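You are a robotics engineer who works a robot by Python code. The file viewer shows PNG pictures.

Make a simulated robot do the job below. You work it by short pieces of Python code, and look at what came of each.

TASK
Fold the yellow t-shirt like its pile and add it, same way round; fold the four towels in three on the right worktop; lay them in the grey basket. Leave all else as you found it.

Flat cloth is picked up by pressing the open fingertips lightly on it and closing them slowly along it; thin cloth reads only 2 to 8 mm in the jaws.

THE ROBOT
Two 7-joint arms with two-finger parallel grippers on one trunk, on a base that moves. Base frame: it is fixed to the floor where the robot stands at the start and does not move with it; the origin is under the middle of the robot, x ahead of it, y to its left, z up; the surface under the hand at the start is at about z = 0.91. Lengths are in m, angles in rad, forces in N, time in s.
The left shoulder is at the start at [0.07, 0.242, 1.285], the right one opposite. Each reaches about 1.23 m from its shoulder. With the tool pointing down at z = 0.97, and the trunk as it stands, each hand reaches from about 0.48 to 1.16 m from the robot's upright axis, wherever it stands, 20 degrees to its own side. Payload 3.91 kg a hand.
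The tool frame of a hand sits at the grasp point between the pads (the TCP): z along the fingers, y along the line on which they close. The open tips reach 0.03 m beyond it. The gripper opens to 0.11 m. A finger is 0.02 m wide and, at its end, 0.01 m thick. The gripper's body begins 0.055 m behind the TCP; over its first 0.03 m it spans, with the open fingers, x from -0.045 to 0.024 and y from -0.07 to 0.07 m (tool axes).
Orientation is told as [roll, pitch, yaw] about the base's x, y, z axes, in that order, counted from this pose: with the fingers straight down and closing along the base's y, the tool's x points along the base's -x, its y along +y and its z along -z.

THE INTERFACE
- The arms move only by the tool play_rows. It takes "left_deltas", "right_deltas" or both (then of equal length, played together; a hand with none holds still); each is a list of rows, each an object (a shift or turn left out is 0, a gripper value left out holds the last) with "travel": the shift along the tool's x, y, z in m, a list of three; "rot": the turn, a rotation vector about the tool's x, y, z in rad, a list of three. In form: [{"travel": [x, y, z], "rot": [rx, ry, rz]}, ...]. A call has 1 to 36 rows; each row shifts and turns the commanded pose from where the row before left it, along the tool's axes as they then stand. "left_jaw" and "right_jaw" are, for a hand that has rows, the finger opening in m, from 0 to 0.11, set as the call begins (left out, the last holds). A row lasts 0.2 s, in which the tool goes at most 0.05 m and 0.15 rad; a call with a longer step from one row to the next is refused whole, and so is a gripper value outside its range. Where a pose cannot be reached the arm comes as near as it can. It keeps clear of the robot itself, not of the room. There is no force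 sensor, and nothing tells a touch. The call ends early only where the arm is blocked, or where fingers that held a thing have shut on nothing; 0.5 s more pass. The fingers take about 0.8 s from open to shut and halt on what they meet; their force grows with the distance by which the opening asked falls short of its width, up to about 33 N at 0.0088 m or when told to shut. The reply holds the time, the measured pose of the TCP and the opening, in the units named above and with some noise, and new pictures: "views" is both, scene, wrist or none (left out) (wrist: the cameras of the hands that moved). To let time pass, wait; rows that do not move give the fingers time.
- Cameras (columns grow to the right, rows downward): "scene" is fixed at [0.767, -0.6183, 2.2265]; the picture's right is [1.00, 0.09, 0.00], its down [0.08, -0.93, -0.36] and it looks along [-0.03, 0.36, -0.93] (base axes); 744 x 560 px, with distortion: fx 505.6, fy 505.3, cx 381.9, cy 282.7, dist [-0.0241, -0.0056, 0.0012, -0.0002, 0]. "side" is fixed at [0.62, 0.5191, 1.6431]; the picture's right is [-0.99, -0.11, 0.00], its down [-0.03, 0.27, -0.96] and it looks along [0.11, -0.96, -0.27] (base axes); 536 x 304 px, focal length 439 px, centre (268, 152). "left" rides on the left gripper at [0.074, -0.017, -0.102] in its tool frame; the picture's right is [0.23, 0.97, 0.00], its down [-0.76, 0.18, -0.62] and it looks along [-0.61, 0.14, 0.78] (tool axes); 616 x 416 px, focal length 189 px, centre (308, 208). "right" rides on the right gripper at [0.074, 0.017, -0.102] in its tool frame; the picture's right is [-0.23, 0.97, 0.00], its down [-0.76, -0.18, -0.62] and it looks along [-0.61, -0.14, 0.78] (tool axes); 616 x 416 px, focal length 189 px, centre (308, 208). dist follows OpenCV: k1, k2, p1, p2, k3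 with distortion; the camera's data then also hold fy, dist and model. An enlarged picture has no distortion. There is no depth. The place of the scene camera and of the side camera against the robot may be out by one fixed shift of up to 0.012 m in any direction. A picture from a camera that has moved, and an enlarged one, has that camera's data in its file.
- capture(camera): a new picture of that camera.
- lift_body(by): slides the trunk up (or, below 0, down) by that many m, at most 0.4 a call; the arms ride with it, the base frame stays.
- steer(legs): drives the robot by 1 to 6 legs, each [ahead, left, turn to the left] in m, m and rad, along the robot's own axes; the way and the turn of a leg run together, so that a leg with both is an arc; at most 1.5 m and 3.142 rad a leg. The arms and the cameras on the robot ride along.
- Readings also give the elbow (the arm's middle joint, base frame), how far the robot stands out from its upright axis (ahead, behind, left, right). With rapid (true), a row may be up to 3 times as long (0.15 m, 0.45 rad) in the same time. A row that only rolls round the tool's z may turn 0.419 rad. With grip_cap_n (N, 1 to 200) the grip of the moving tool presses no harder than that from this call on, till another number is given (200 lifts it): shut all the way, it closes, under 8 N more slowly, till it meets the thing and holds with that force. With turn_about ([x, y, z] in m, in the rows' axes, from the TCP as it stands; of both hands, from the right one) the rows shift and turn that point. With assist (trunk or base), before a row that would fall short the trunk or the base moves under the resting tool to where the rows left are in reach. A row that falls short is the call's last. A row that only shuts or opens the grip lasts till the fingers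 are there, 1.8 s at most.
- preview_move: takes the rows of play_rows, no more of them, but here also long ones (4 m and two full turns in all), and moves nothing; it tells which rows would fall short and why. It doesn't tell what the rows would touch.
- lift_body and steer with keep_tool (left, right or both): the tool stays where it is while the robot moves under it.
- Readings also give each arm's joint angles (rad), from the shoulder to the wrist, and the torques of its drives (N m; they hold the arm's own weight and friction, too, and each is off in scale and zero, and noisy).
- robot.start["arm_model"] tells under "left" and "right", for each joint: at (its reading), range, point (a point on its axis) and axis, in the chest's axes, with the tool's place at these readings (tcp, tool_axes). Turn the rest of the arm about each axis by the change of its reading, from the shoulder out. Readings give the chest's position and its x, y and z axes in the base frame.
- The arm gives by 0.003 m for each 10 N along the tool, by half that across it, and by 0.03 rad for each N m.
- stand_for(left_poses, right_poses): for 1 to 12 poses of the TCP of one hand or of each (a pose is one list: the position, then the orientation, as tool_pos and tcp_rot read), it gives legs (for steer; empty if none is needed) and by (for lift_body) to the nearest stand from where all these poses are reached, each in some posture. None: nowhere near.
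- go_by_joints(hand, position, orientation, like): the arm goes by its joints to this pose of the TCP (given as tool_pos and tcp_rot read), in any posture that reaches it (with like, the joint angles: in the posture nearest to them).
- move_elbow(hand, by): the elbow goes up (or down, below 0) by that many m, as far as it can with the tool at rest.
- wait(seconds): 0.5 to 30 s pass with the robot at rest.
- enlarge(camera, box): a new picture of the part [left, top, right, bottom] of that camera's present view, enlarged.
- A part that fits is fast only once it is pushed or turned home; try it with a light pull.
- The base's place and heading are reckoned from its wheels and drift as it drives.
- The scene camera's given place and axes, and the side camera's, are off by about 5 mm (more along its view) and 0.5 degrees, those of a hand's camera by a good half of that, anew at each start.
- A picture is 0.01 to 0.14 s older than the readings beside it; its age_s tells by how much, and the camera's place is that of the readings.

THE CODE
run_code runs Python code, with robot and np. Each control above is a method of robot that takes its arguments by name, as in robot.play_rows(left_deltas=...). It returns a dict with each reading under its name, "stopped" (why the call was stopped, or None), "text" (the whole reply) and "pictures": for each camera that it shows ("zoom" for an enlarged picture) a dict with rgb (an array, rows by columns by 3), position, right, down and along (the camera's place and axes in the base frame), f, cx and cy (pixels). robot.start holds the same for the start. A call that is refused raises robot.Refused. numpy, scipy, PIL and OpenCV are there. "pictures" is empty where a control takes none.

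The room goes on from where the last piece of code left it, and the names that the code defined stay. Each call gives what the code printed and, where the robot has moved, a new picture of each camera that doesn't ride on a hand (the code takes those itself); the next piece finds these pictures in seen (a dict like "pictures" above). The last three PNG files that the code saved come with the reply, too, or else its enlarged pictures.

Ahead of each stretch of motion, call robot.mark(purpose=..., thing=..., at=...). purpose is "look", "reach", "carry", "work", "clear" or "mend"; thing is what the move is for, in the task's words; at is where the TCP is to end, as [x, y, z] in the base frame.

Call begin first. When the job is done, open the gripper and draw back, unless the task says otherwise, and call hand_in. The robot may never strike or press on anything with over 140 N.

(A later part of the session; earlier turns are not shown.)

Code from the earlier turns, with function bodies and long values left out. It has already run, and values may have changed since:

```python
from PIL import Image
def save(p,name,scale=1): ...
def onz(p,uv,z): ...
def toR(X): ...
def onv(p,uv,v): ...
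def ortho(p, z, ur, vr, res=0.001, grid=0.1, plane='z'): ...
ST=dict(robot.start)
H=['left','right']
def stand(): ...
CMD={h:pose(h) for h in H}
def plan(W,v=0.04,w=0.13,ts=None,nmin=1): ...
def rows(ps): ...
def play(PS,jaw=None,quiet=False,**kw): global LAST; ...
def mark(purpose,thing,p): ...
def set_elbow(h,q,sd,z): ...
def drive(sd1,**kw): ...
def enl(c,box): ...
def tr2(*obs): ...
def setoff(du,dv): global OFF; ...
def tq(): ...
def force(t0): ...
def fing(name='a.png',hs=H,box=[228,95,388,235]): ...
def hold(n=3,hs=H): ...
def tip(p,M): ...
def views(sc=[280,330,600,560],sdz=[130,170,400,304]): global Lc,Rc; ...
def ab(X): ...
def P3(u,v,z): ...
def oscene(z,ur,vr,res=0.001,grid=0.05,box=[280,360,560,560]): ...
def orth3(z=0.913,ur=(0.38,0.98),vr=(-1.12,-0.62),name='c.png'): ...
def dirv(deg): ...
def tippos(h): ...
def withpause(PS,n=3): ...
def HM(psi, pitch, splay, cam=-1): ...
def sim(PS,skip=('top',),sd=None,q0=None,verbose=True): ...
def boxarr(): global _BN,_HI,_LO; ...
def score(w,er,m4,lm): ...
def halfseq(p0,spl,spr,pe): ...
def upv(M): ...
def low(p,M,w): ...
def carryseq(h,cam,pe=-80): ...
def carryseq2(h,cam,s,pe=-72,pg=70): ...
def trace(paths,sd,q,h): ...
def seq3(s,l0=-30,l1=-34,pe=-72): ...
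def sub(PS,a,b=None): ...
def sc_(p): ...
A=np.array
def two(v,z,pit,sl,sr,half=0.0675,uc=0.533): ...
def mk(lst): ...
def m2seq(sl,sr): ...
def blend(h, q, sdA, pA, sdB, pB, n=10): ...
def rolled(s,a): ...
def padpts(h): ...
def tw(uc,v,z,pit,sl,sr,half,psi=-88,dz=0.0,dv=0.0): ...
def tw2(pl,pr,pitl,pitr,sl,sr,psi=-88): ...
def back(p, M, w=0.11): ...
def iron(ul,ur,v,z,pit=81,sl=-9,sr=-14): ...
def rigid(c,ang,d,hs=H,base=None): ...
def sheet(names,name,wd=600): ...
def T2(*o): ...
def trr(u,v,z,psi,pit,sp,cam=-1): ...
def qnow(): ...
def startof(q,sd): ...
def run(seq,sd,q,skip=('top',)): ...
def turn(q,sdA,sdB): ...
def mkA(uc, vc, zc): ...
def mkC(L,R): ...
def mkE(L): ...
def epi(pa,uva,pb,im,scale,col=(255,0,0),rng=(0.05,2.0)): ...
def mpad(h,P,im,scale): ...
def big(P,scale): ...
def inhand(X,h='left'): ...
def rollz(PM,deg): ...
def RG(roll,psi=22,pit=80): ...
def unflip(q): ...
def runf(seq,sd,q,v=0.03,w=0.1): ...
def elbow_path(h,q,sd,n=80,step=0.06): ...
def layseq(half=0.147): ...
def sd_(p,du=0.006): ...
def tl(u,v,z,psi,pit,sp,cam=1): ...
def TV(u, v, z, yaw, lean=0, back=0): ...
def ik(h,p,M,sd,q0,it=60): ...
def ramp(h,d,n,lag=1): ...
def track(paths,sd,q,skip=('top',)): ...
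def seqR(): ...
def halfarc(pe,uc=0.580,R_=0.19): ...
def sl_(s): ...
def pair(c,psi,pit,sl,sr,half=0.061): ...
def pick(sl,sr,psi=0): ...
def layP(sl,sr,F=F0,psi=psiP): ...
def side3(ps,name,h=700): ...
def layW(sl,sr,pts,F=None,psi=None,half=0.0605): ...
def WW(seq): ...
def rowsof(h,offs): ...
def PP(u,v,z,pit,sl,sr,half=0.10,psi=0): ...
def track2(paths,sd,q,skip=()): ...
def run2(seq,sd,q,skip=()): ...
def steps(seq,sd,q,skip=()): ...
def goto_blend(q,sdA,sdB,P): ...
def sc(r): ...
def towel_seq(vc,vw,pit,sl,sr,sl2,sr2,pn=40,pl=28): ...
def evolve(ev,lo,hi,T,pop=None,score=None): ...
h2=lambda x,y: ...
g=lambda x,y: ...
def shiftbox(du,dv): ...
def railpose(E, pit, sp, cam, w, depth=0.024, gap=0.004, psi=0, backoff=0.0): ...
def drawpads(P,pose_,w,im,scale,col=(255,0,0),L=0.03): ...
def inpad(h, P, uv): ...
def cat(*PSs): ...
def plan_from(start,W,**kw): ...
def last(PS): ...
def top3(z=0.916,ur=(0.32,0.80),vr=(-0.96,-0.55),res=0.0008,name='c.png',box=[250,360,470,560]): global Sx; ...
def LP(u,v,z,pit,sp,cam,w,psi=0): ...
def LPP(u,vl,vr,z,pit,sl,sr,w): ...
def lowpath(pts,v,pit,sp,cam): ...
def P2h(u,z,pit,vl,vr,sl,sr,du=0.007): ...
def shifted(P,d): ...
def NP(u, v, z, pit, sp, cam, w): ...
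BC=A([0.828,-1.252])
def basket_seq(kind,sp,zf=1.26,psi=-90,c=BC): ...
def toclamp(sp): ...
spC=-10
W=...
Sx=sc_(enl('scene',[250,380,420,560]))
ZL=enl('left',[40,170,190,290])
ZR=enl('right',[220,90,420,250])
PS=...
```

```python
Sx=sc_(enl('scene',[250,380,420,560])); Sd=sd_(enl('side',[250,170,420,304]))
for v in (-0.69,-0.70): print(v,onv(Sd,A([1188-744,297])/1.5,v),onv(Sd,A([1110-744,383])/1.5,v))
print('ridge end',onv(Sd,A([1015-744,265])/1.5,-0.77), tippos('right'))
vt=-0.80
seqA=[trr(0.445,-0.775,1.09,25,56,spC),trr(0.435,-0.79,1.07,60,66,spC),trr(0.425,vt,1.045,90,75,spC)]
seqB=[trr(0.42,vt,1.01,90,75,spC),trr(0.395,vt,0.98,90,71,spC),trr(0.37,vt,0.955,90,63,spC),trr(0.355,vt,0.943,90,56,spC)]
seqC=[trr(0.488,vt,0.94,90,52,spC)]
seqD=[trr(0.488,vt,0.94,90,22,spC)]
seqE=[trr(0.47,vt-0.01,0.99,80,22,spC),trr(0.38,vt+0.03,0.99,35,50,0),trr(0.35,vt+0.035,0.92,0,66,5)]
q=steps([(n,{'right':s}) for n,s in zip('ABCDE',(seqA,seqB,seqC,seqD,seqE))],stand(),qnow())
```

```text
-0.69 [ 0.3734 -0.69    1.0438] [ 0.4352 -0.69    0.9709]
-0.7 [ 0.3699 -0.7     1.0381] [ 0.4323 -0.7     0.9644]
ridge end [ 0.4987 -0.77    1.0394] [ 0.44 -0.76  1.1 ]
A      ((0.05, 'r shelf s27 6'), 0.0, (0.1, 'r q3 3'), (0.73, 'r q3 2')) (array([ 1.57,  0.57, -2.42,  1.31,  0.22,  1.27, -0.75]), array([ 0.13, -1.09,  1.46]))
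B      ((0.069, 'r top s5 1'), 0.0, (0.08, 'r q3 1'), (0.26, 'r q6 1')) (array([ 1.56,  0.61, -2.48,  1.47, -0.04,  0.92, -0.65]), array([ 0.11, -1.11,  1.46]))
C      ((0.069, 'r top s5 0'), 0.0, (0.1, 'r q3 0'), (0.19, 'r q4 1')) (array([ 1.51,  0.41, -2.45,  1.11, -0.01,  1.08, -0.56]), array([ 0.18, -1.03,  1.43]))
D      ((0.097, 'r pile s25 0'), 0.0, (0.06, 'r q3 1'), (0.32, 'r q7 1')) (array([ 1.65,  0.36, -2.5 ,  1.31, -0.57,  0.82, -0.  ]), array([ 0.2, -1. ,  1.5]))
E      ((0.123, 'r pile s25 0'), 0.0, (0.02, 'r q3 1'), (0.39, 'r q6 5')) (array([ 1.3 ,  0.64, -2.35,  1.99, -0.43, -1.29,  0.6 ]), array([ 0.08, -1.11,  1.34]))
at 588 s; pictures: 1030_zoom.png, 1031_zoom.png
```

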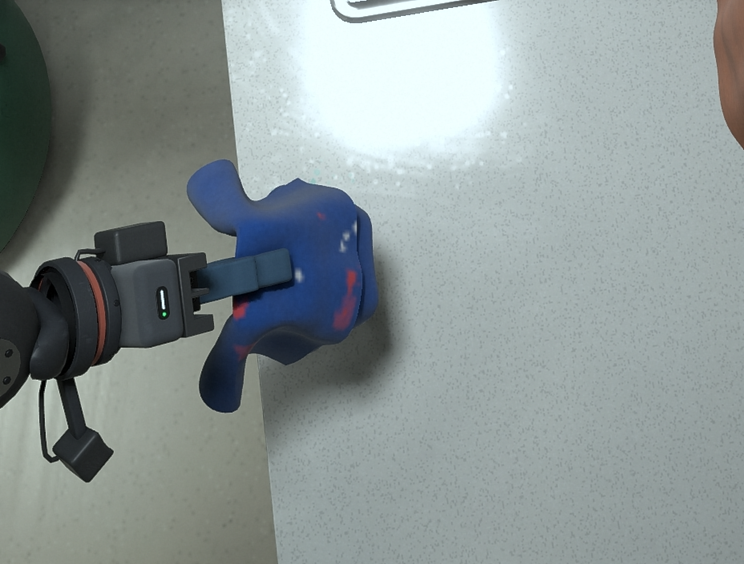

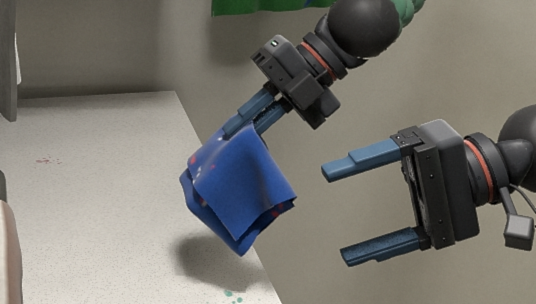

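```python
def edge_seq(psi,vt,kind):
    s=np.sign(psi)
    if kind=='steep': A_=[trr(0.44,-0.775,1.10,20*s,30,spC),trr(0.435,vt,1.09,60*s,28,spC),trr(0.43,vt,1.07,90*s,45,spC),trr(0.425,vt,1.045,psi,75,spC)]
    else: A_=[trr(0.445,(vt-0.76)/2,1.09,35*s,56,spC),trr(0.435,vt,1.07,65*s,66,spC),trr(0.425,vt,1.045,psi,75,spC)]
    B_=[trr(0.42,vt,1.01,psi,75,spC),trr(0.395,vt,0.98,psi,71,spC),trr(0.37,vt,0.955,psi,63,spC),trr(0.355,vt,0.943,psi,56,spC)]
    C_=[trr(0.488,vt,0.94,psi,52,spC)]; D_=[trr(0.488,vt,0.94,psi,22,spC)]
    E_=[trr(0.47,vt-0.01*s,0.99,80*s,22,spC),trr(0.40,vt+0.03*s,0.99,25*s,30,0),trr(0.35,vt+0.035*s,0.92,0,66,5)]
    return [(n,{'right':x}) for n,x in zip('ABCDE',(A_,B_,C_,D_,E_))]
for psi,vt,kind in ((90,-0.78,'steep'),(90,-0.72,'steep'),(-90,-0.88,'flat'),(-90,-0.95,'flat')):
    print(psi,vt,kind); steps(edge_seq(psi,vt,kind),stand(),qnow())
```

```text
90 -0.78 steep
A      ((0.099, 'r shelf s27 7'), 0.001, (0.02, 'r q7 8'), (0.62, 'r q3 7')) (array([ 0.47,  0.22, -0.14,  1.34,  1.64, -1.97, -2.98]), array([-0.02, -0.89,  1.04]))
B      ((0.057, 'r top s5 0'), 0.055, (0.02, 'r q7 0'), (0.27, 'r q3 0')) (array([ 0.4 ,  0.57, -0.56,  1.5 ,  1.68, -1.62, -2.98]), array([-0.13, -1.03,  1.08]))
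C      ((0.042, 'r top s5 1'), 0.071, (0.02, 'r q7 0'), (0.17, 'r q4 1')) (array([ 0.62,  0.45, -0.66,  1.18,  1.61, -1.63, -2.98]), array([-0.01, -0.99,  1.1 ]))
D      ((0.083, 'r top s5 0'), 0.0, (0.11, 'r q7 0'), (0.18, 'r q5 1')) (array([ 0.78,  0.44, -0.89,  1.32,  1.25, -1.64, -2.82]), array([ 0.05, -1.  ,  1.15]))
E      ((0.158, 'r pile s26 0'), 0.0, (0.36, 'r q6 0'), (0.34, 'r q5 6')) (array([-0.13,  0.35, -0.47,  1.99, -0.34, -0.66, -0.96]), array([-0.33, -0.86,  0.98]))
90 -0.72 steep
A      ((0.104, 'r grail s19 1'), 0.0, (0.02, 'r q7 8'), (0.39, 'r q7 5')) (array([ 0.51,  0.37, -0.46,  1.4 ,  1.85, -1.7 , -2.98]), array([-0.04, -0.95,  1.06]))
B      ((0.069, 'r top s5 1'), 0.013, (0.02, 'r q7 0'), (0.18, 'r q5 0')) (array([ 0.36,  0.4 , -0.45,  1.54,  1.5 , -1.71, -2.96]), array([-0.1 , -0.95,  1.03]))
C      ((0.048, 'r top s5 1'), 0.058, (0.04, 'r q7 0'), (0.17, 'r q4 1')) (array([ 0.56,  0.32, -0.51,  1.22,  1.43, -1.7 , -2.96]), array([-0.  , -0.93,  1.07]))
D      ((0.086, 'r top s5 0'), 0.0, (0.13, 'r q7 0'), (0.17, 'r q5 1')) (array([ 0.69,  0.32, -0.75,  1.35,  1.09, -1.73, -2.78]), array([ 0.05, -0.94,  1.11]))
E      ((0.157, 'arms 6'), 0.0, (0.25, 'r q6 0'), (0.28, 'r q5 6')) (array([-0.2 ,  0.15, -0.41,  1.99, -0.36, -0.64, -1.17]), array([-0.34, -0.75,  0.96]))
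-90 -0.88 flat
A      ((0.128, 'r grail s19 0'), 0.0, (0.03, 'r q6 5'), (0.35, 'r q5 5')) (array([ 0.46,  0.32, -0.81,  1.68, -0.82, -1.97, -0.06]), array([-0.05, -0.91,  1.04]))
B      ((0.076, 'r top s2 0'), 0.0, (0.09, 'r q6 0'), (0.19, 'r q5 1')) (array([ 0.26,  0.33, -0.67,  1.78, -0.59, -1.87,  0.08]), array([-0.14, -0.9 ,  1.  ]))
C      ((0.069, 'r top s5 0'), 0.0, (0.19, 'r q6 0'), (0.16, 'r q4 1')) (array([ 0.45,  0.2 , -0.64,  1.48, -0.51, -1.76,  0.07]), array([-0.03, -0.86,  1.03]))
D      ((0.098, 'r top s5 0'), 0.0, (0.27, 'r q6 0'), (0.21, 'r q5 1')) (array([ 0.42,  0.16, -0.37,  1.57, -0.1 , -1.73, -0.02]), array([-0.03, -0.84,  1.02]))
E      ((0.163, 'r top s1 6'), 0.0, (0.22, 'r q6 0'), (0.36, 'r q6 5')) (array([-0.07,  0.66, -0.43,  1.92, -0.16, -0.53, -0.81]), array([-0.33, -1.01,  1.06]))
-90 -0.95 flat
A      ((0.128, 'r grail s19 0'), 0.0, (0.03, 'r q6 6'), (0.32, 'r q5 5')) (array([ 0.55,  0.48, -0.91,  1.68, -0.61, -1.98,  0.06]), array([-0.04, -0.99,  1.08]))
B      ((0.076, 'r top s2 0'), 0.0, (0.08, 'r q6 0'), (0.19, 'r q5 1')) (array([ 0.36,  0.51, -0.77,  1.77, -0.38, -1.86,  0.2 ]), array([-0.13, -0.99,  1.05]))
C      ((0.069, 'r top s5 0'), 0.0, (0.2, 'r q6 0'), (0.16, 'r q4 1')) (array([ 0.54,  0.36, -0.75,  1.47, -0.32, -1.74,  0.17]), array([-0.02, -0.94,  1.06]))
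D      ((0.098, 'r top s5 0'), 0.0, (0.3, 'r q6 0'), (0.22, 'r q5 1')) (array([ 0.49,  0.35, -0.49,  1.53,  0.11, -1.69,  0.07]), array([-0.04, -0.94,  1.05]))
E      ((0.149, 'r shelf s3 3'), 0.0, (0.28, 'r q6 0'), (0.35, 'r q6 5')) (array([-0.02,  0.8 , -0.47,  1.86, -0.16, -0.45, -0.67]), array([-0.33, -1.07,  1.1 ]))
at 588 s; pictures: none, as the robot has not moved
```

```python
vt=-0.87
PS=plan({'right':[trr(0.44,-0.815,1.095,-38,56,spC),trr(0.432,-0.855,1.078,-68,64,spC),trr(0.425,vt,1.06,-90,72,spC)]},v=0.03,w=0.11); sim(PS)
t=robot.preview_move(right_deltas=rows(PS['right']))['text']; print(t)
if 'every row' in t:
    mark('mend','blue towel',P3(0.488,vt,0.94)); play(PS)
views([250,420,420,560],[260,190,400,304])
```

```text
sim right n 15 err 0.000 [ 0.44  0.28 -0.74  1.72 -0.83 -1.96 -0.11] elb [-0.05 -0.89  1.03] (0.04, 'q6', 14) [('top*', (0.113, 15)), ('grail', (0.122, 0)), ('green', (0.152, 0))]
 arms 0.111
every row is in reach
  left [ 0.3848 -0.4786  1.1556] d [ 3.7  1.4 -2.2] rot err 0.008 w 0.0855 q [ 0.03  0.33 -0.56  2.3  -0.7  -1.28 -0.7 ] elb [-0.04 -0.1   0.98]
  right [ 0.4217 -0.8401  1.069 ] d [ 1.9  1.8 -0.1] rot err 0.011 w 0.0075 q [ 0.49  0.32 -0.83  1.71 -0.74 -2.02 -0.06] elb [-0.04 -0.92  1.05]
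  stand [-0.2636 -0.4527 -0.2723  1.4944] t 591.5 stopped None
at 592 s; pictures: scene, side, a.png, b.png
```

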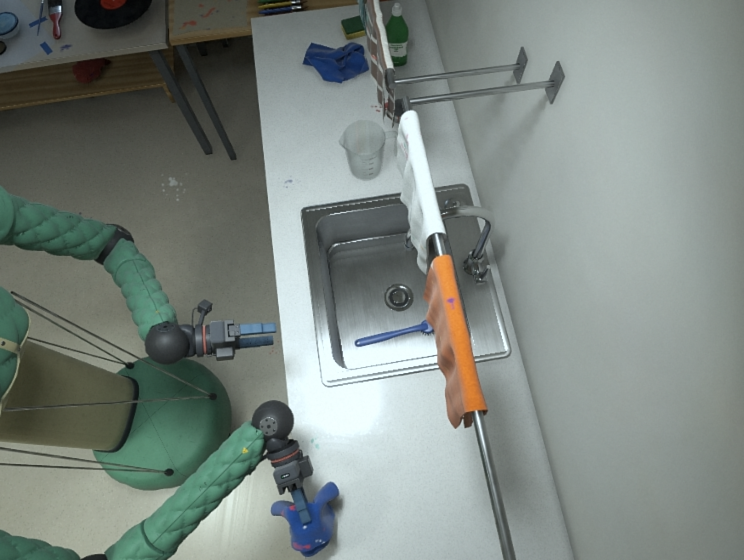

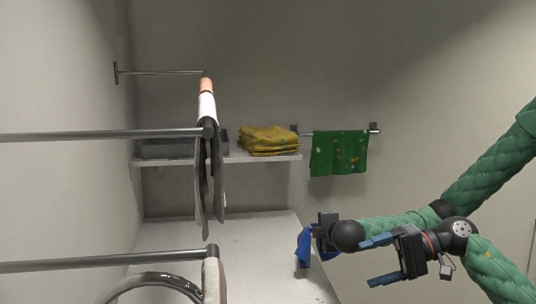

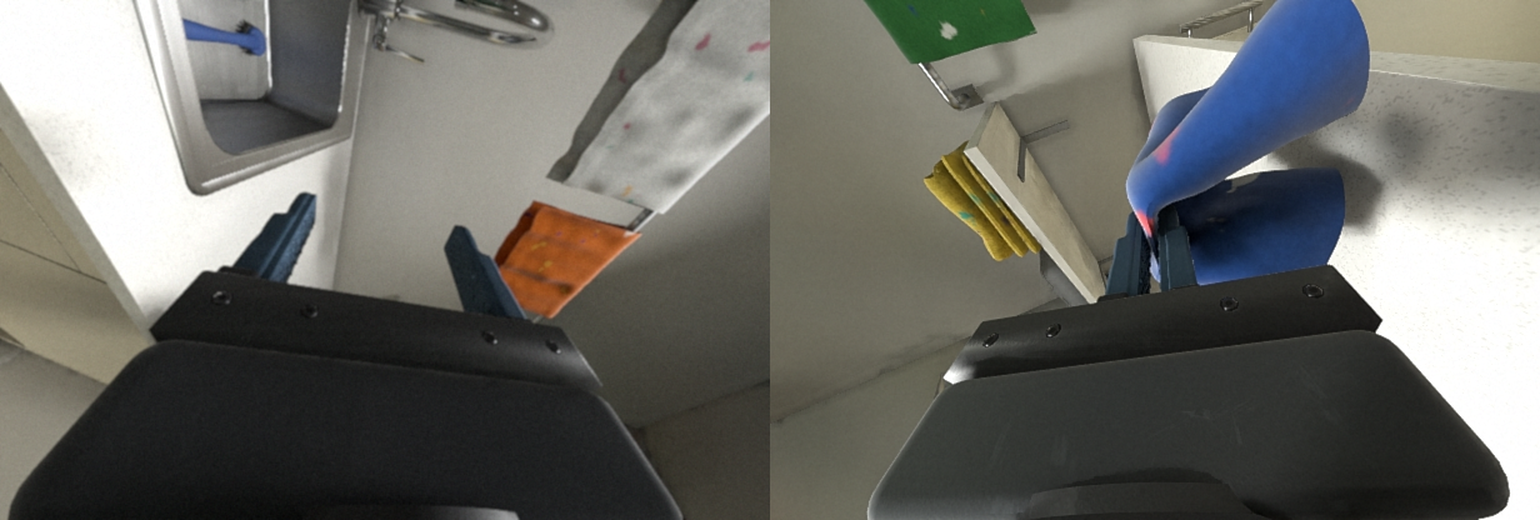

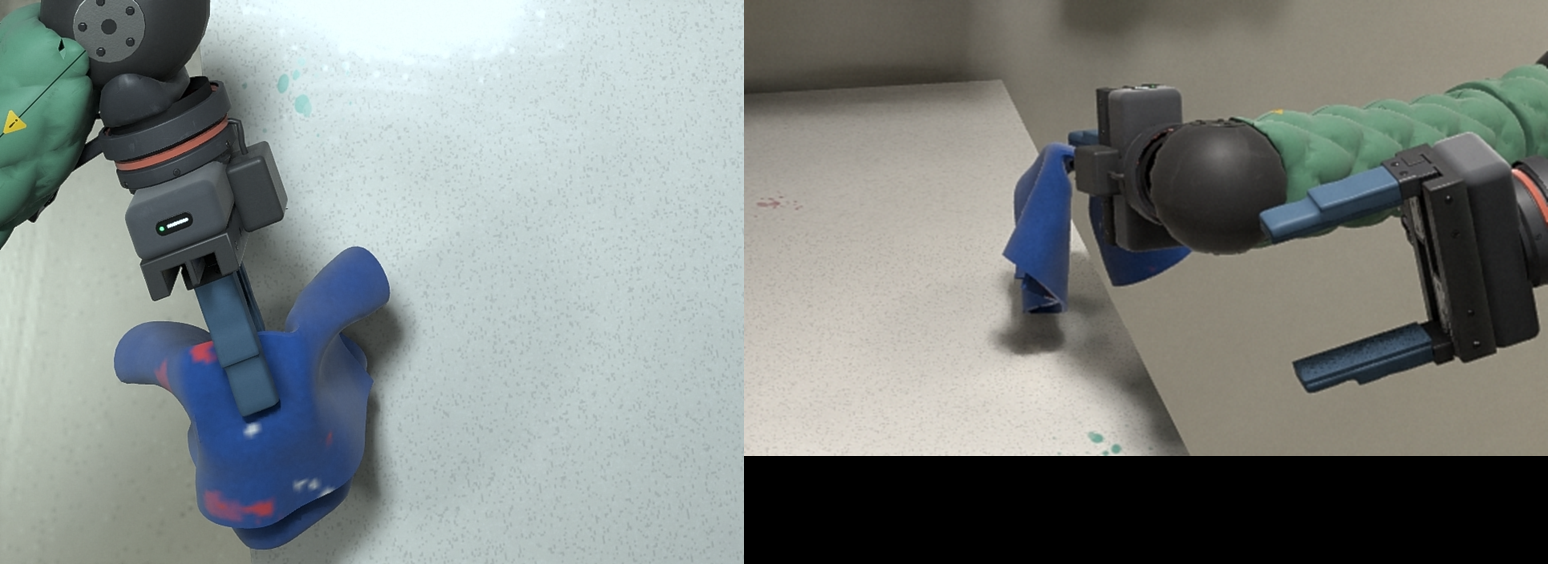

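```python
Sd=sd_(enl('side',[280,210,360,290])); Sx=sc_(enl('scene',[250,470,360,560])); ZR=enl('right',[260,0,500,240])
save(Sd,'a.png',2); save(Sx,'b.png',1.2); save(ZR,'d.png',1.5)
```

```text
at 592 s; pictures: a.png, b.png, d.png
```

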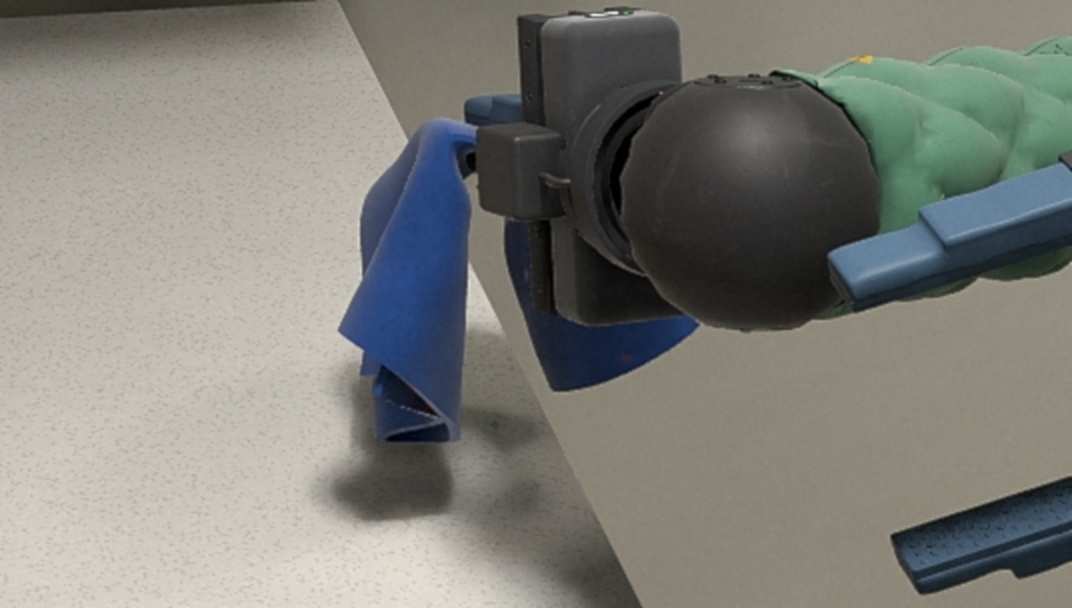

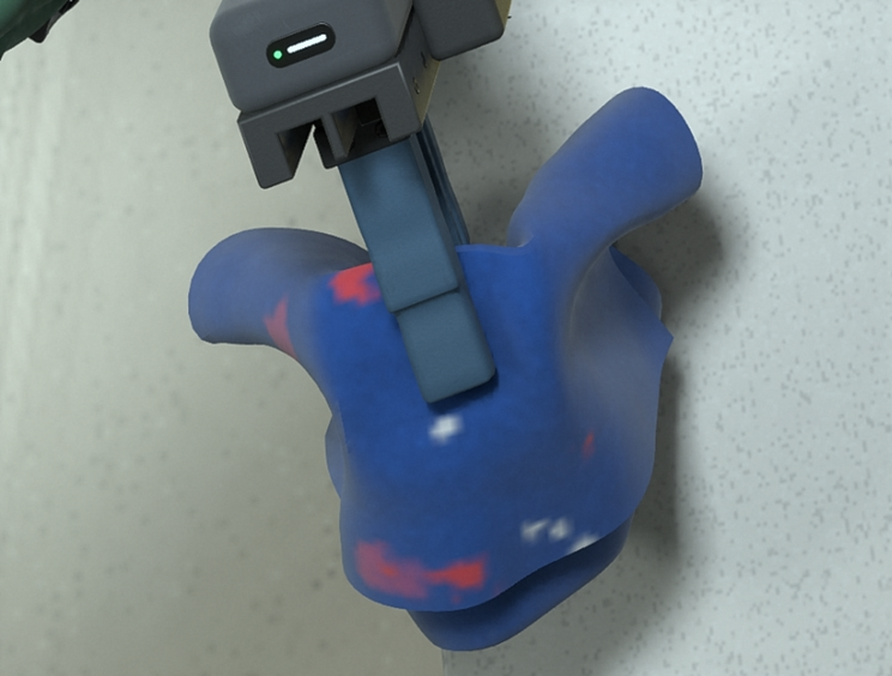

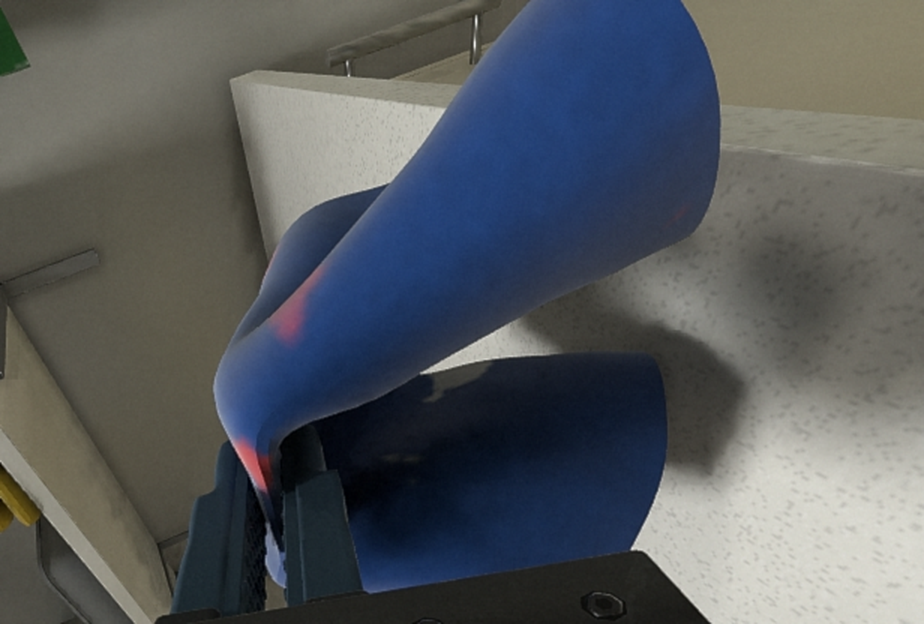

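```python
for v in (-0.84,-0.88,-0.92): print(v,'far low',onv(Sd,h2(378,441),v).round(3),onv(Sd,h2(458,440),v).round(3),'far fold',onv(Sd,h2(340,331),v).round(3),'near low',onv(Sd,h2(556,390),v).round(3))
for z in (0.95,0.98,1.0): print(z,[toR(onz(Sx,A(p)/1.2,z)).round(3) for p in ((690,130),(672,340),(200,300),(326,445),(470,650))])
```

```text
-0.84 far low [ 0.474 -0.84   0.932] [ 0.441 -0.84   0.93 ] far fold [ 0.491 -0.84   0.983] near low [ 0.4   -0.84   0.949]
-0.88 far low [ 0.465 -0.88   0.908] [ 0.431 -0.88   0.906] far fold [ 0.482 -0.88   0.961] near low [ 0.389 -0.88   0.926]
-0.92 far low [ 0.456 -0.92   0.884] [ 0.421 -0.92   0.882] far fold [ 0.474 -0.92   0.938] near low [ 0.378 -0.92   0.903]
0.95 [array([ 0.493, -0.816,  0.95 ]), array([ 0.48 , -0.875,  0.95 ]), array([ 0.336, -0.839,  0.95 ]), array([ 0.37 , -0.887,  0.95 ]), array([ 0.408, -0.95 ,  0.95 ])]
0.98 [array([ 0.496, -0.815,  0.98 ]), array([ 0.482, -0.873,  0.98 ]), array([ 0.342, -0.839,  0.98 ]), array([ 0.376, -0.885,  0.98 ]), array([ 0.413, -0.946,  0.98 ])]
1.0 [array([ 0.497, -0.815,  1.   ]), array([ 0.484, -0.872,  1.   ]), array([ 0.346, -0.838,  1.   ]), array([ 0.379, -0.883,  1.   ]), array([ 0.416, -0.944,  1.   ])]
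at 592 s; pictures: none, as the robot has not moved
```

```python
seq=[trr(u,vt,z,-90,p,spC) for u,z,p in ((0.412,1.036,71),(0.398,1.022,70),(0.376,1.003,67),(0.356,0.978,63),(0.343,0.955,59),(0.338,0.944,56))]
PS=plan({'right':seq},v=0.015,w=0.1); sim(PS)
t=robot.preview_move(right_deltas=rows(PS['right']))['text']; print(t)
if 'every row' in t: play(PS)
views([250,440,400,560],[270,220,390,304])
```

```text
sim right n 12 err 0.000 [ 0.24  0.34 -0.68  1.82 -0.6  -1.89  0.09] elb [-0.15 -0.9   1.  ] (0.01, 'q6', 0) [('top*', (0.05, 11)), ('pile', (0.312, 0)), ('shelf', (0.315, 0))]
 arms 0.109
every row is in reach
  left [ 0.3846 -0.4783  1.1557] d [ 3.6  1.7 -2.1] rot err 0.007 w 0.0855 q [ 0.03  0.33 -0.56  2.3  -0.7  -1.28 -0.7 ] elb [-0.04 -0.1   0.98]
  right [ 0.3347 -0.8437  0.9603] d [ 1.9  1.8 -0.2] rot err 0.005 w 0.0075 q [ 0.1   0.11 -0.42  1.81 -0.86 -1.7  -0.13] elb [-0.19 -0.77  0.96]
  stand [-0.2636 -0.4527 -0.2723  1.4943] t 595.3 stopped None
at 595 s; pictures: scene, side, a.png, b.png
```

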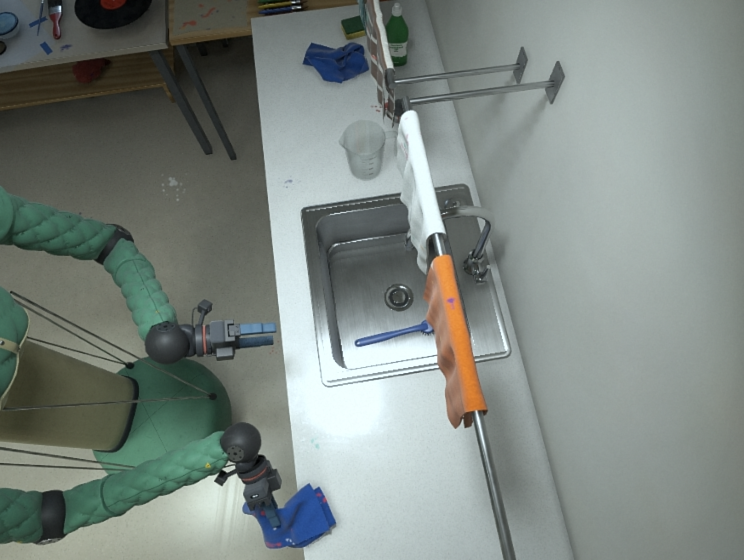

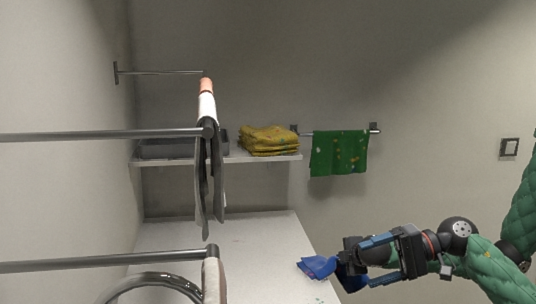

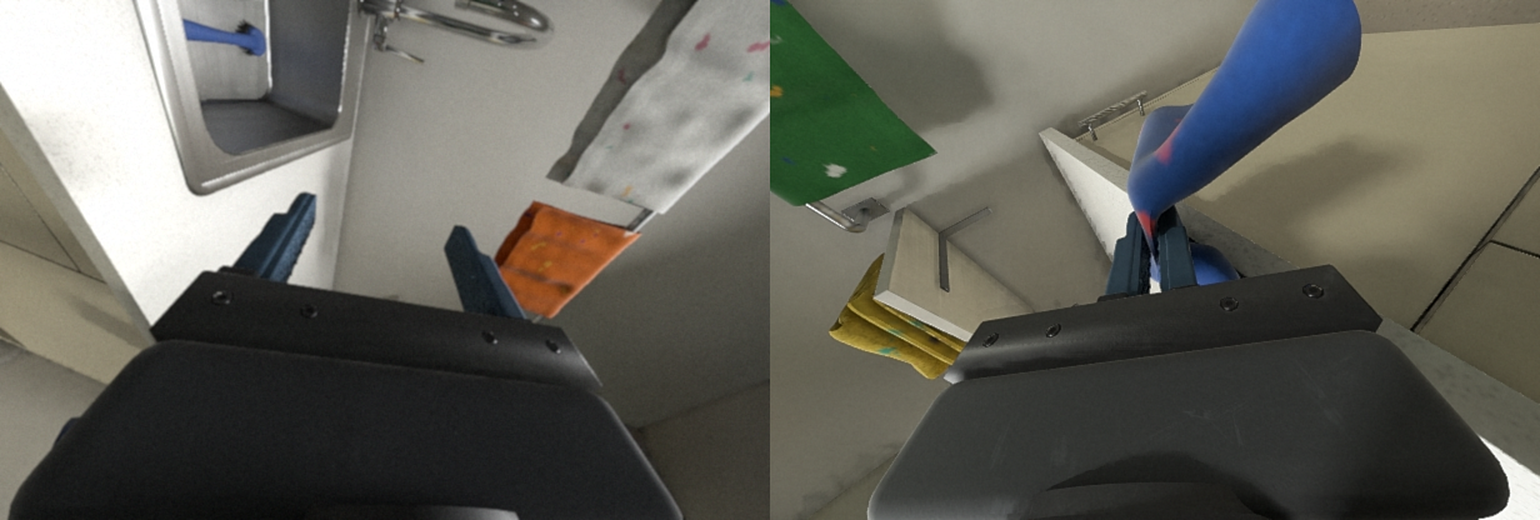

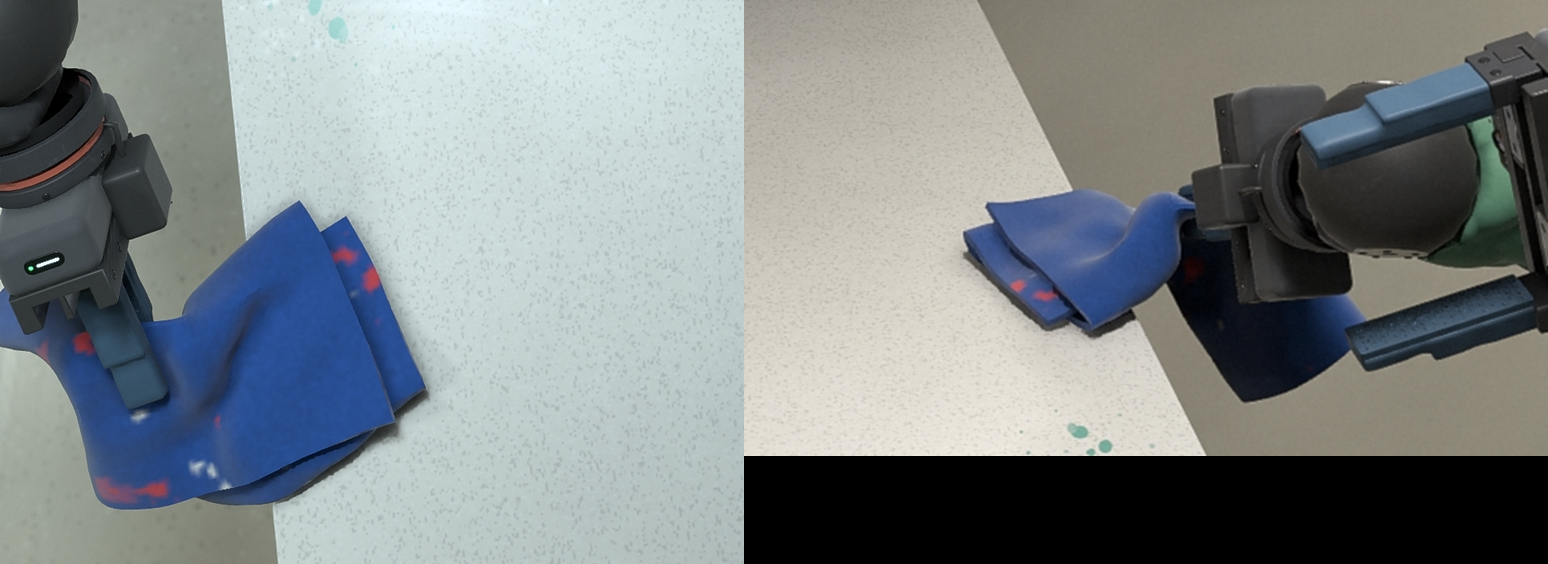

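```python
seq=[trr(0.345,vt+0.002,0.958,-90,64,spC),trr(0.375,vt+0.008,0.966,-90,68,spC),trr(0.42,vt+0.014,0.964,-90,66,spC)]
PS=plan({'right':seq},v=0.015,w=0.1); sim(PS)
t=robot.preview_move(right_deltas=rows(PS['right']))['text']; print(t)
if 'every row' in t: play(PS)
views([250,440,400,560],[260,220,380,304])
```

```text
sim right n 11 err 0.000 [ 0.25  0.07 -0.49  1.61 -1.   -1.7  -0.11] elb [-0.1  -0.77  0.98] (0.24, 'q2', 11) [('top*', (0.028, 10)), ('shelf', (0.331, 0)), ('pile', (0.337, 0))]
 arms 0.113
every row is in reach
  left [ 0.3847 -0.4779  1.1556] d [ 3.7  2.1 -2.2] rot err 0.009 w 0.0855 q [ 0.03  0.33 -0.56  2.3  -0.7  -1.28 -0.7 ] elb [-0.04 -0.1   0.98]
  right [ 0.4166 -0.8283  0.9751] d [ 1.8  0.7 -0.9] rot err 0.002 w 0.0075 q [ 0.25  0.07 -0.49  1.61 -1.   -1.7  -0.11] elb [-0.11 -0.77  0.98]
  stand [-0.2636 -0.4527 -0.2723  1.4947] t 598.6 stopped None
at 599 s; pictures: scene, side, a.png, b.png
```

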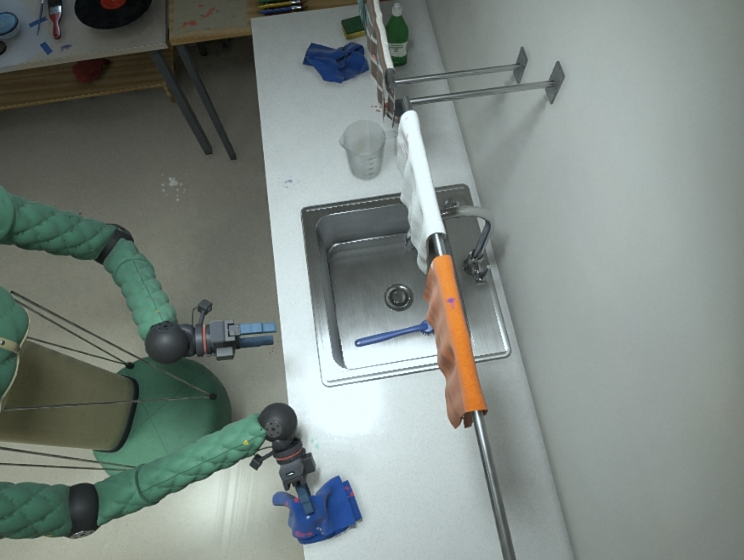

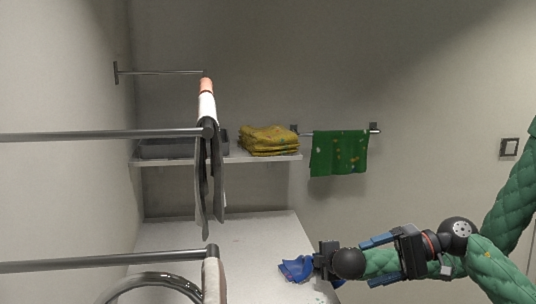

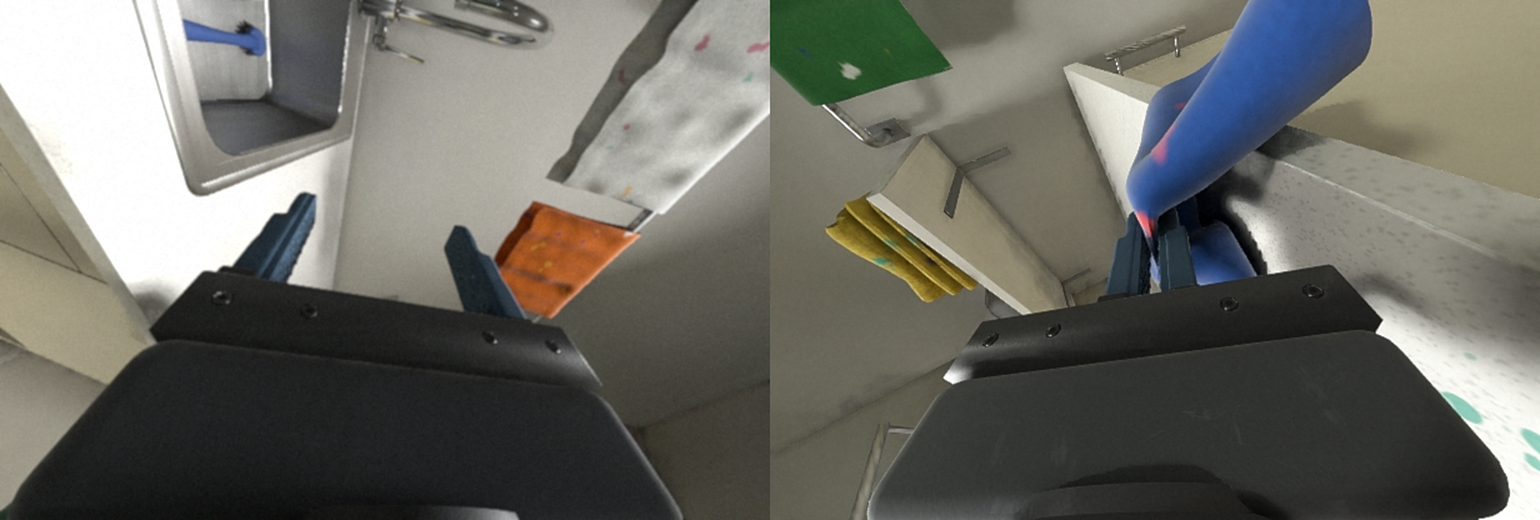

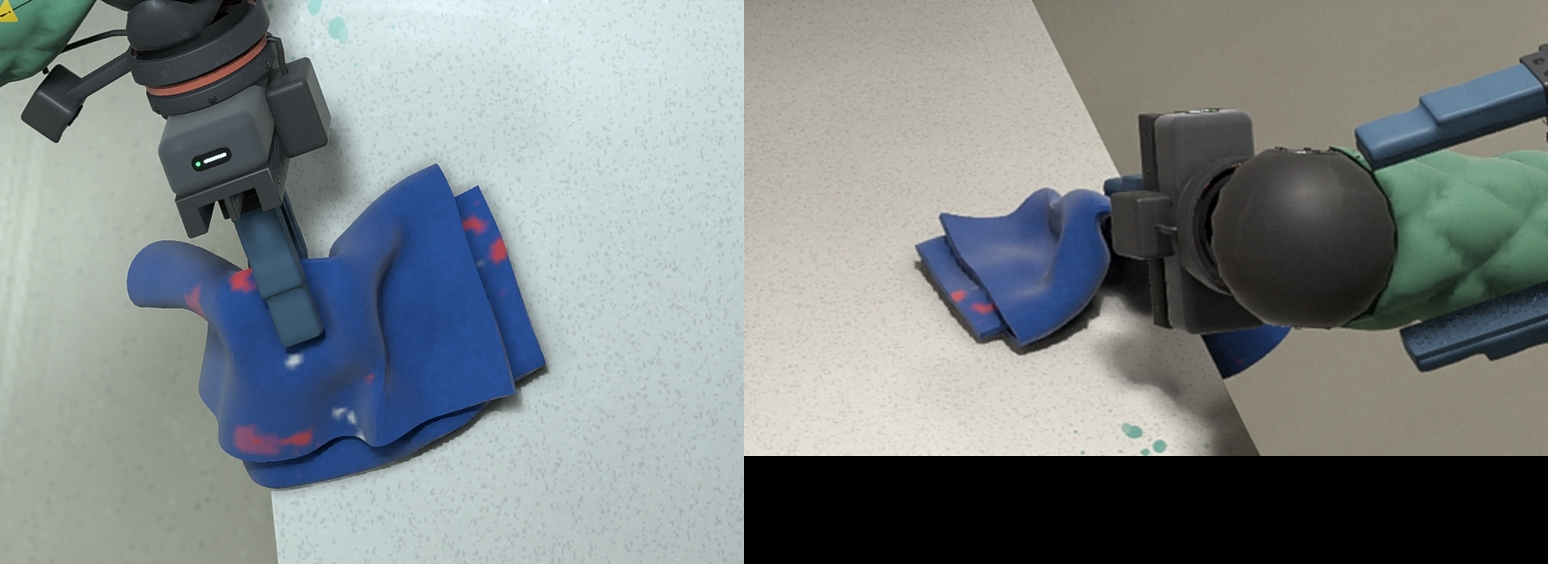

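```python
seq=[trr(0.445,vt+0.018,0.946,-90,56,spC),trr(0.465,vt+0.02,0.936,-90,49,spC),trr(0.484,vt+0.02,0.933,-90,46,spC)]
PS=plan({'right':seq},v=0.015,w=0.1); sim(PS)
t=robot.preview_move(right_deltas=rows(PS['right']))['text']; print(t)
if 'every row' in t: play(PS)
views([260,440,410,560],[250,220,370,304])
```

```text
sim right n 8 err 0.000 [ 0.33 -0.03 -0.34  1.51 -0.72 -1.63 -0.12] elb [-0.05 -0.73  0.99] (0.14, 'q2', 8) [('top*', (0.028, 0)), ('shelf', (0.325, 8)), ('orange', (0.326, 8))]
 arms 0.119
every row is in reach
  left [ 0.3848 -0.4778  1.1557] d [ 3.7  2.2 -2.1] rot err 0.009 w 0.0855 q [ 0.03  0.33 -0.56  2.3  -0.7  -1.28 -0.7 ] elb [-0.04 -0.1   0.98]
  right [ 0.4796 -0.8288  0.9524] d [ 0.8 -0.1 -1.1] rot err 0.003 w 0.0075 q [ 0.33 -0.04 -0.34  1.51 -0.73 -1.63 -0.13] elb [-0.05 -0.73  1.  ]
  stand [-0.2637 -0.4527 -0.2723  1.4947] t 600.7 stopped None
at 601 s; pictures: scene, side, a.png, b.png
```

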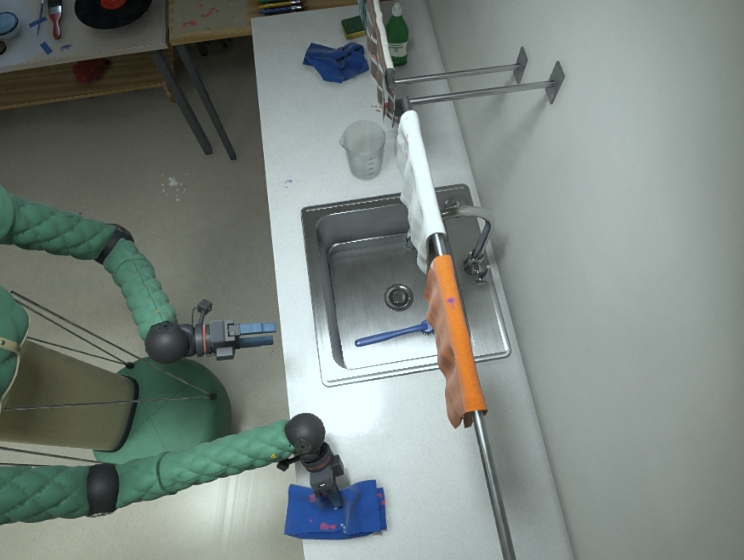

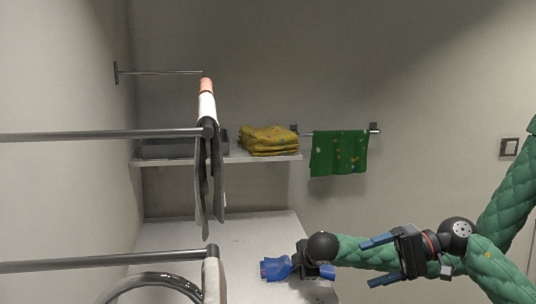

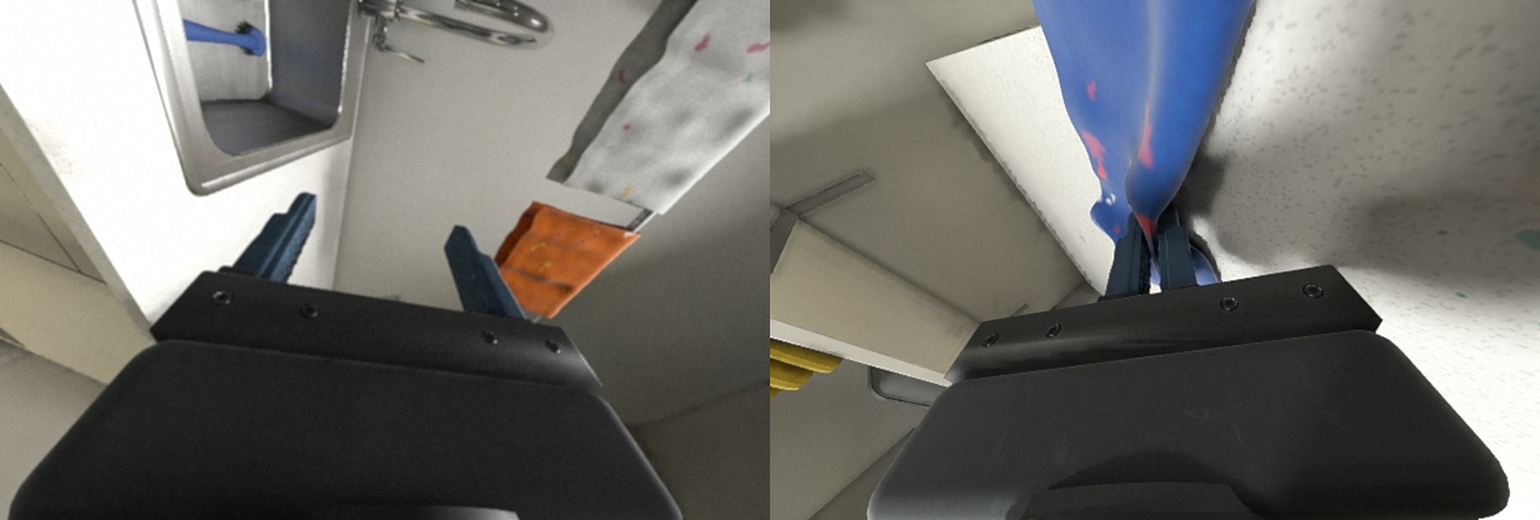

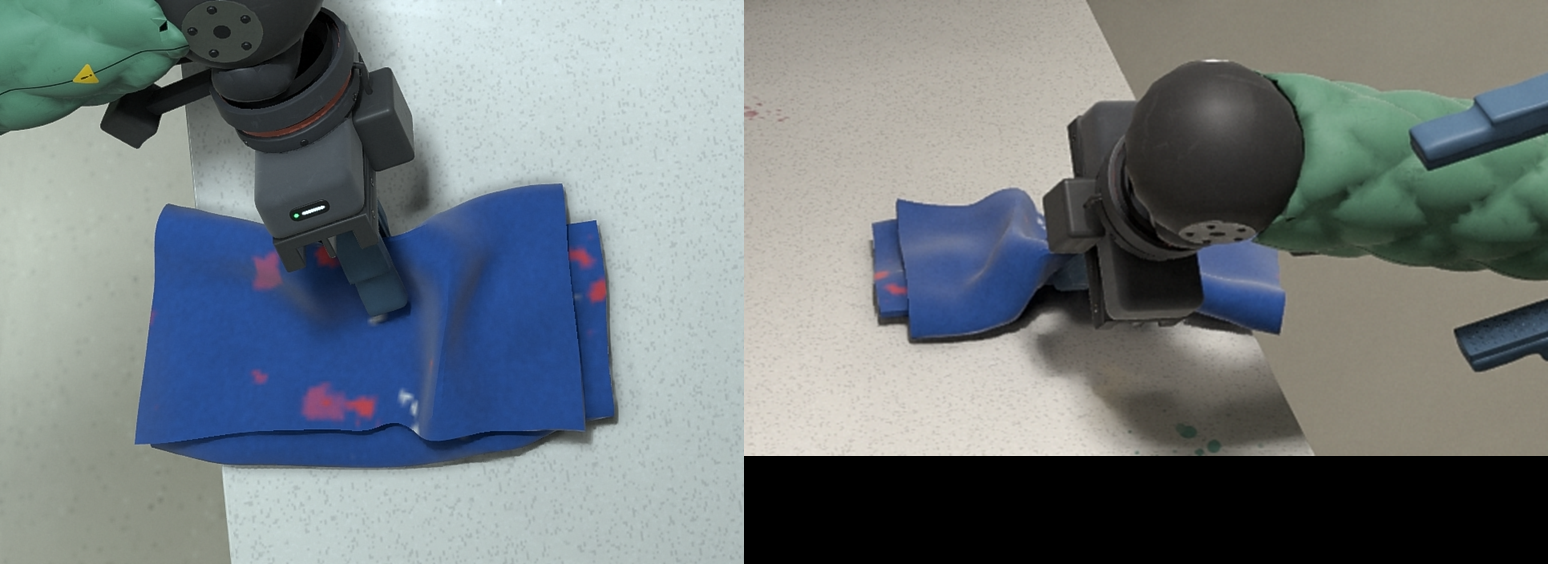

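```python
def basketX(sp,zf=1.275,psi=0,c=BC,p0=55,pe=22,zb=1.223):
    f=dirv(psi); B=lambda s,z,pit: trr(c[0]+s*f[0],c[1]+s*f[1],z,psi,pit,sp)
    return [trr(0.62,-1.15,1.555,psi-15,p0,sp),trr(0.77,c[1]+0.02,1.555,psi-5,p0,sp),B(0.105,zb+0.275,p0),B(0.108,zb+0.232,p0),B(0.072,zb+0.19,p0-5),B(0.0,zb+0.128,p0-15),B(-0.058,zb+0.08,pe+8),B(-0.095,zf,pe)]
def toclampX(sp,v=-0.888):
    return [('toclamp',{'right':[trr(0.465,-0.815,0.975,-78,45,spC),trr(0.385,-0.85,0.98,-38,54,(sp+spC)/2),trr(0.345,v,0.91,0,66,sp),trr(0.388,v,0.916,0,68,sp)]}),
            ('lift',{'right':[trr(0.43,v,1.02,0,55,sp),trr(0.48,v-0.02,1.2,-5,50,sp),trr(0.47,-0.98,1.42,-15,55,sp),trr(0.45,-1.05,1.55,-20,58,sp)]})]
qn=qnow(); sd1=stand()
def ev(x):
    sd=x[:4]; sp=x[4]
    r1=run2(toclampX(sp),sd1,qn); q=r1[-1]
    r=run2([('b',{'right':basketX(sp,psi=x[5],p0=x[6])})],sd,q)[:-1]
    return (min(r[0],r1[0]),max(r[1],r1[1]),min(r[2],r1[2]),max(r[3],r1[3]))
pop=evolve(ev,A([-0.12,-0.7,-0.6,1.49,0,-6,40]),A([0.08,-0.42,0.0,1.494,25,0,70]),40)
for s,x,r in pop[:10]: print(round(s,4),x.round(2),r)
steps(toclampX(12),sd1,qn)
```

```text
-0.0505 [-0.03 -0.42 -0.26  1.49  6.63 -4.34 55.51] ((0.028, 'r pile s2 11'), 0.0, (0.15, 'r q2 0'), (0.35, 'r q6 4'))
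-0.0505 [-0.04 -0.45 -0.17  1.49  5.72 -3.9  52.97] ((0.028, 'r wallR s9 8'), 0.0, (0.15, 'r q2 0'), (0.35, 'r q6 4'))
-0.0505 [-0.12 -0.46 -0.11  1.49  5.69 -4.77 53.09] ((0.028, 'r wallR s9 8'), 0.0, (0.15, 'r q2 0'), (0.35, 'r q6 4'))
-0.0505 [-0.03 -0.46 -0.04  1.49  5.87 -4.8  50.84] ((0.028, 'r wallR s9 9'), 0.0, (0.15, 'r q2 0'), (0.35, 'r q6 4'))
-0.0505 [-0.11 -0.47 -0.12  1.49  6.13 -5.44 46.11] ((0.028, 'r pile s2 12'), 0.0, (0.15, 'r q2 0'), (0.35, 'r q6 4'))
-0.0505 [-0.12 -0.52 -0.17  1.49  6.17 -5.73 44.83] ((0.028, 'r pile s23 11'), 0.0, (0.15, 'r q2 0'), (0.35, 'r q6 4'))
-0.0505 [-0.12 -0.42 -0.15  1.49  6.98 -5.13 44.43] ((0.028, 'r pile s2 13'), 0.0, (0.15, 'r q2 0'), (0.38, 'r q4 7'))
-0.0505 [-0.05 -0.44 -0.35  1.49  6.87 -4.18 56.65] ((0.028, 'r pile s2 10'), 0.0, (0.15, 'r q2 0'), (0.35, 'r q6 4'))
-0.0505 [-0.07 -0.47 -0.29  1.49  6.04 -5.73 52.71] ((0.028, 'r pile s2 10'), 0.0, (0.15, 'r q2 0'), (0.35, 'r q6 4'))
-0.0505 [-0.12 -0.49 -0.1   1.49  5.15 -6.   54.7 ] ((0.028, 'r wallR s9 8'), 0.0, (0.15, 'r q2 0'), (0.35, 'r q6 4'))
toclamp ((0.108, 'r top s5 0'), 0.0, (0.15, 'r q2 0'), (0.33, 'r q6 4')) (array([ 0.02,  0.57, -0.52,  1.87, -0.43, -0.65, -0.62]), array([-0.29, -0.98,  1.03]))
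lift   ((0.115, 'r grail s19 9'), 0.0, (0.19, 'r q6 9'), (0.24, 'r q5 1')) (array([ 0.99,  0.69, -0.38,  2.02,  0.39, -1.81, -1.  ]), array([ 0.02, -1.13,  1.29]))
at 601 s; pictures: none, as the robot has not moved
```

```python
spX=7; st=CMD['right']
P0={'right':[st]+[shifted(st,o) for o in ((0,0,0.003),(0,0.001,0.008),(0,0.004,0.011),(0,0.012,0.013),(-0.001,0.024,0.018))]}
P1=plan_from(last(P0),{'right':[trr(0.465,-0.81,0.98,-78,46,spC),trr(0.385,-0.845,0.985,-40,54,-2),LP(0.328,-0.882,0.915,64,5,-1,0.055,psi=-6),LP(0.338,-0.888,0.875,68,spX,-1,0.055)]},v=0.03,w=0.12)
PS=cat(P0,P1); sim(PS)
t=robot.preview_move(right_deltas=rows(PS['right']))['text']; print(t)
mark('reach','blue towel',P3(0.388,-0.888,0.916))
if 'every row' in t: play(PS,jaw=0.055)
views([260,440,410,560],[250,220,370,304])
Sx=sc_(enl('scene',[260,440,410,560])); Image.fromarray(ortho(Sx,0.922,(0.32,0.65),(-0.99,-0.78),0.0005,0.05)).save('d.png')
```

```text
sim right n 19 err 0.000 [-0.07  0.62 -0.49  1.9  -0.39 -0.53 -0.63] elb [-0.33 -0.99  1.04] (0.11, 'q2', 5) [('top*', (0.035, 0)), ('wallR', (0.3, 17)), ('shelf', (0.306, 14))]
 arms 0.107
every row is in reach
  left [ 0.3842 -0.48    1.1559] d [ 3.2 -0.  -1.9] rot err 0.007 w 0.0855 q [ 0.04  0.33 -0.56  2.3  -0.7  -1.28 -0.7 ] elb [-0.04 -0.1   0.98]
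  right [ 0.3225 -0.8838  0.9114] d [ 1.9  0.6 -0.3] rot err 0.001 w 0.0549 q [-0.06  0.62 -0.5   1.9  -0.39 -0.54 -0.63] elb [-0.33 -1.    1.04]
  stand [-0.2637 -0.4527 -0.2723  1.494 ] t 606.0 stopped None
at 606 s; pictures: scene, side, a.png, b.png, d.png
```

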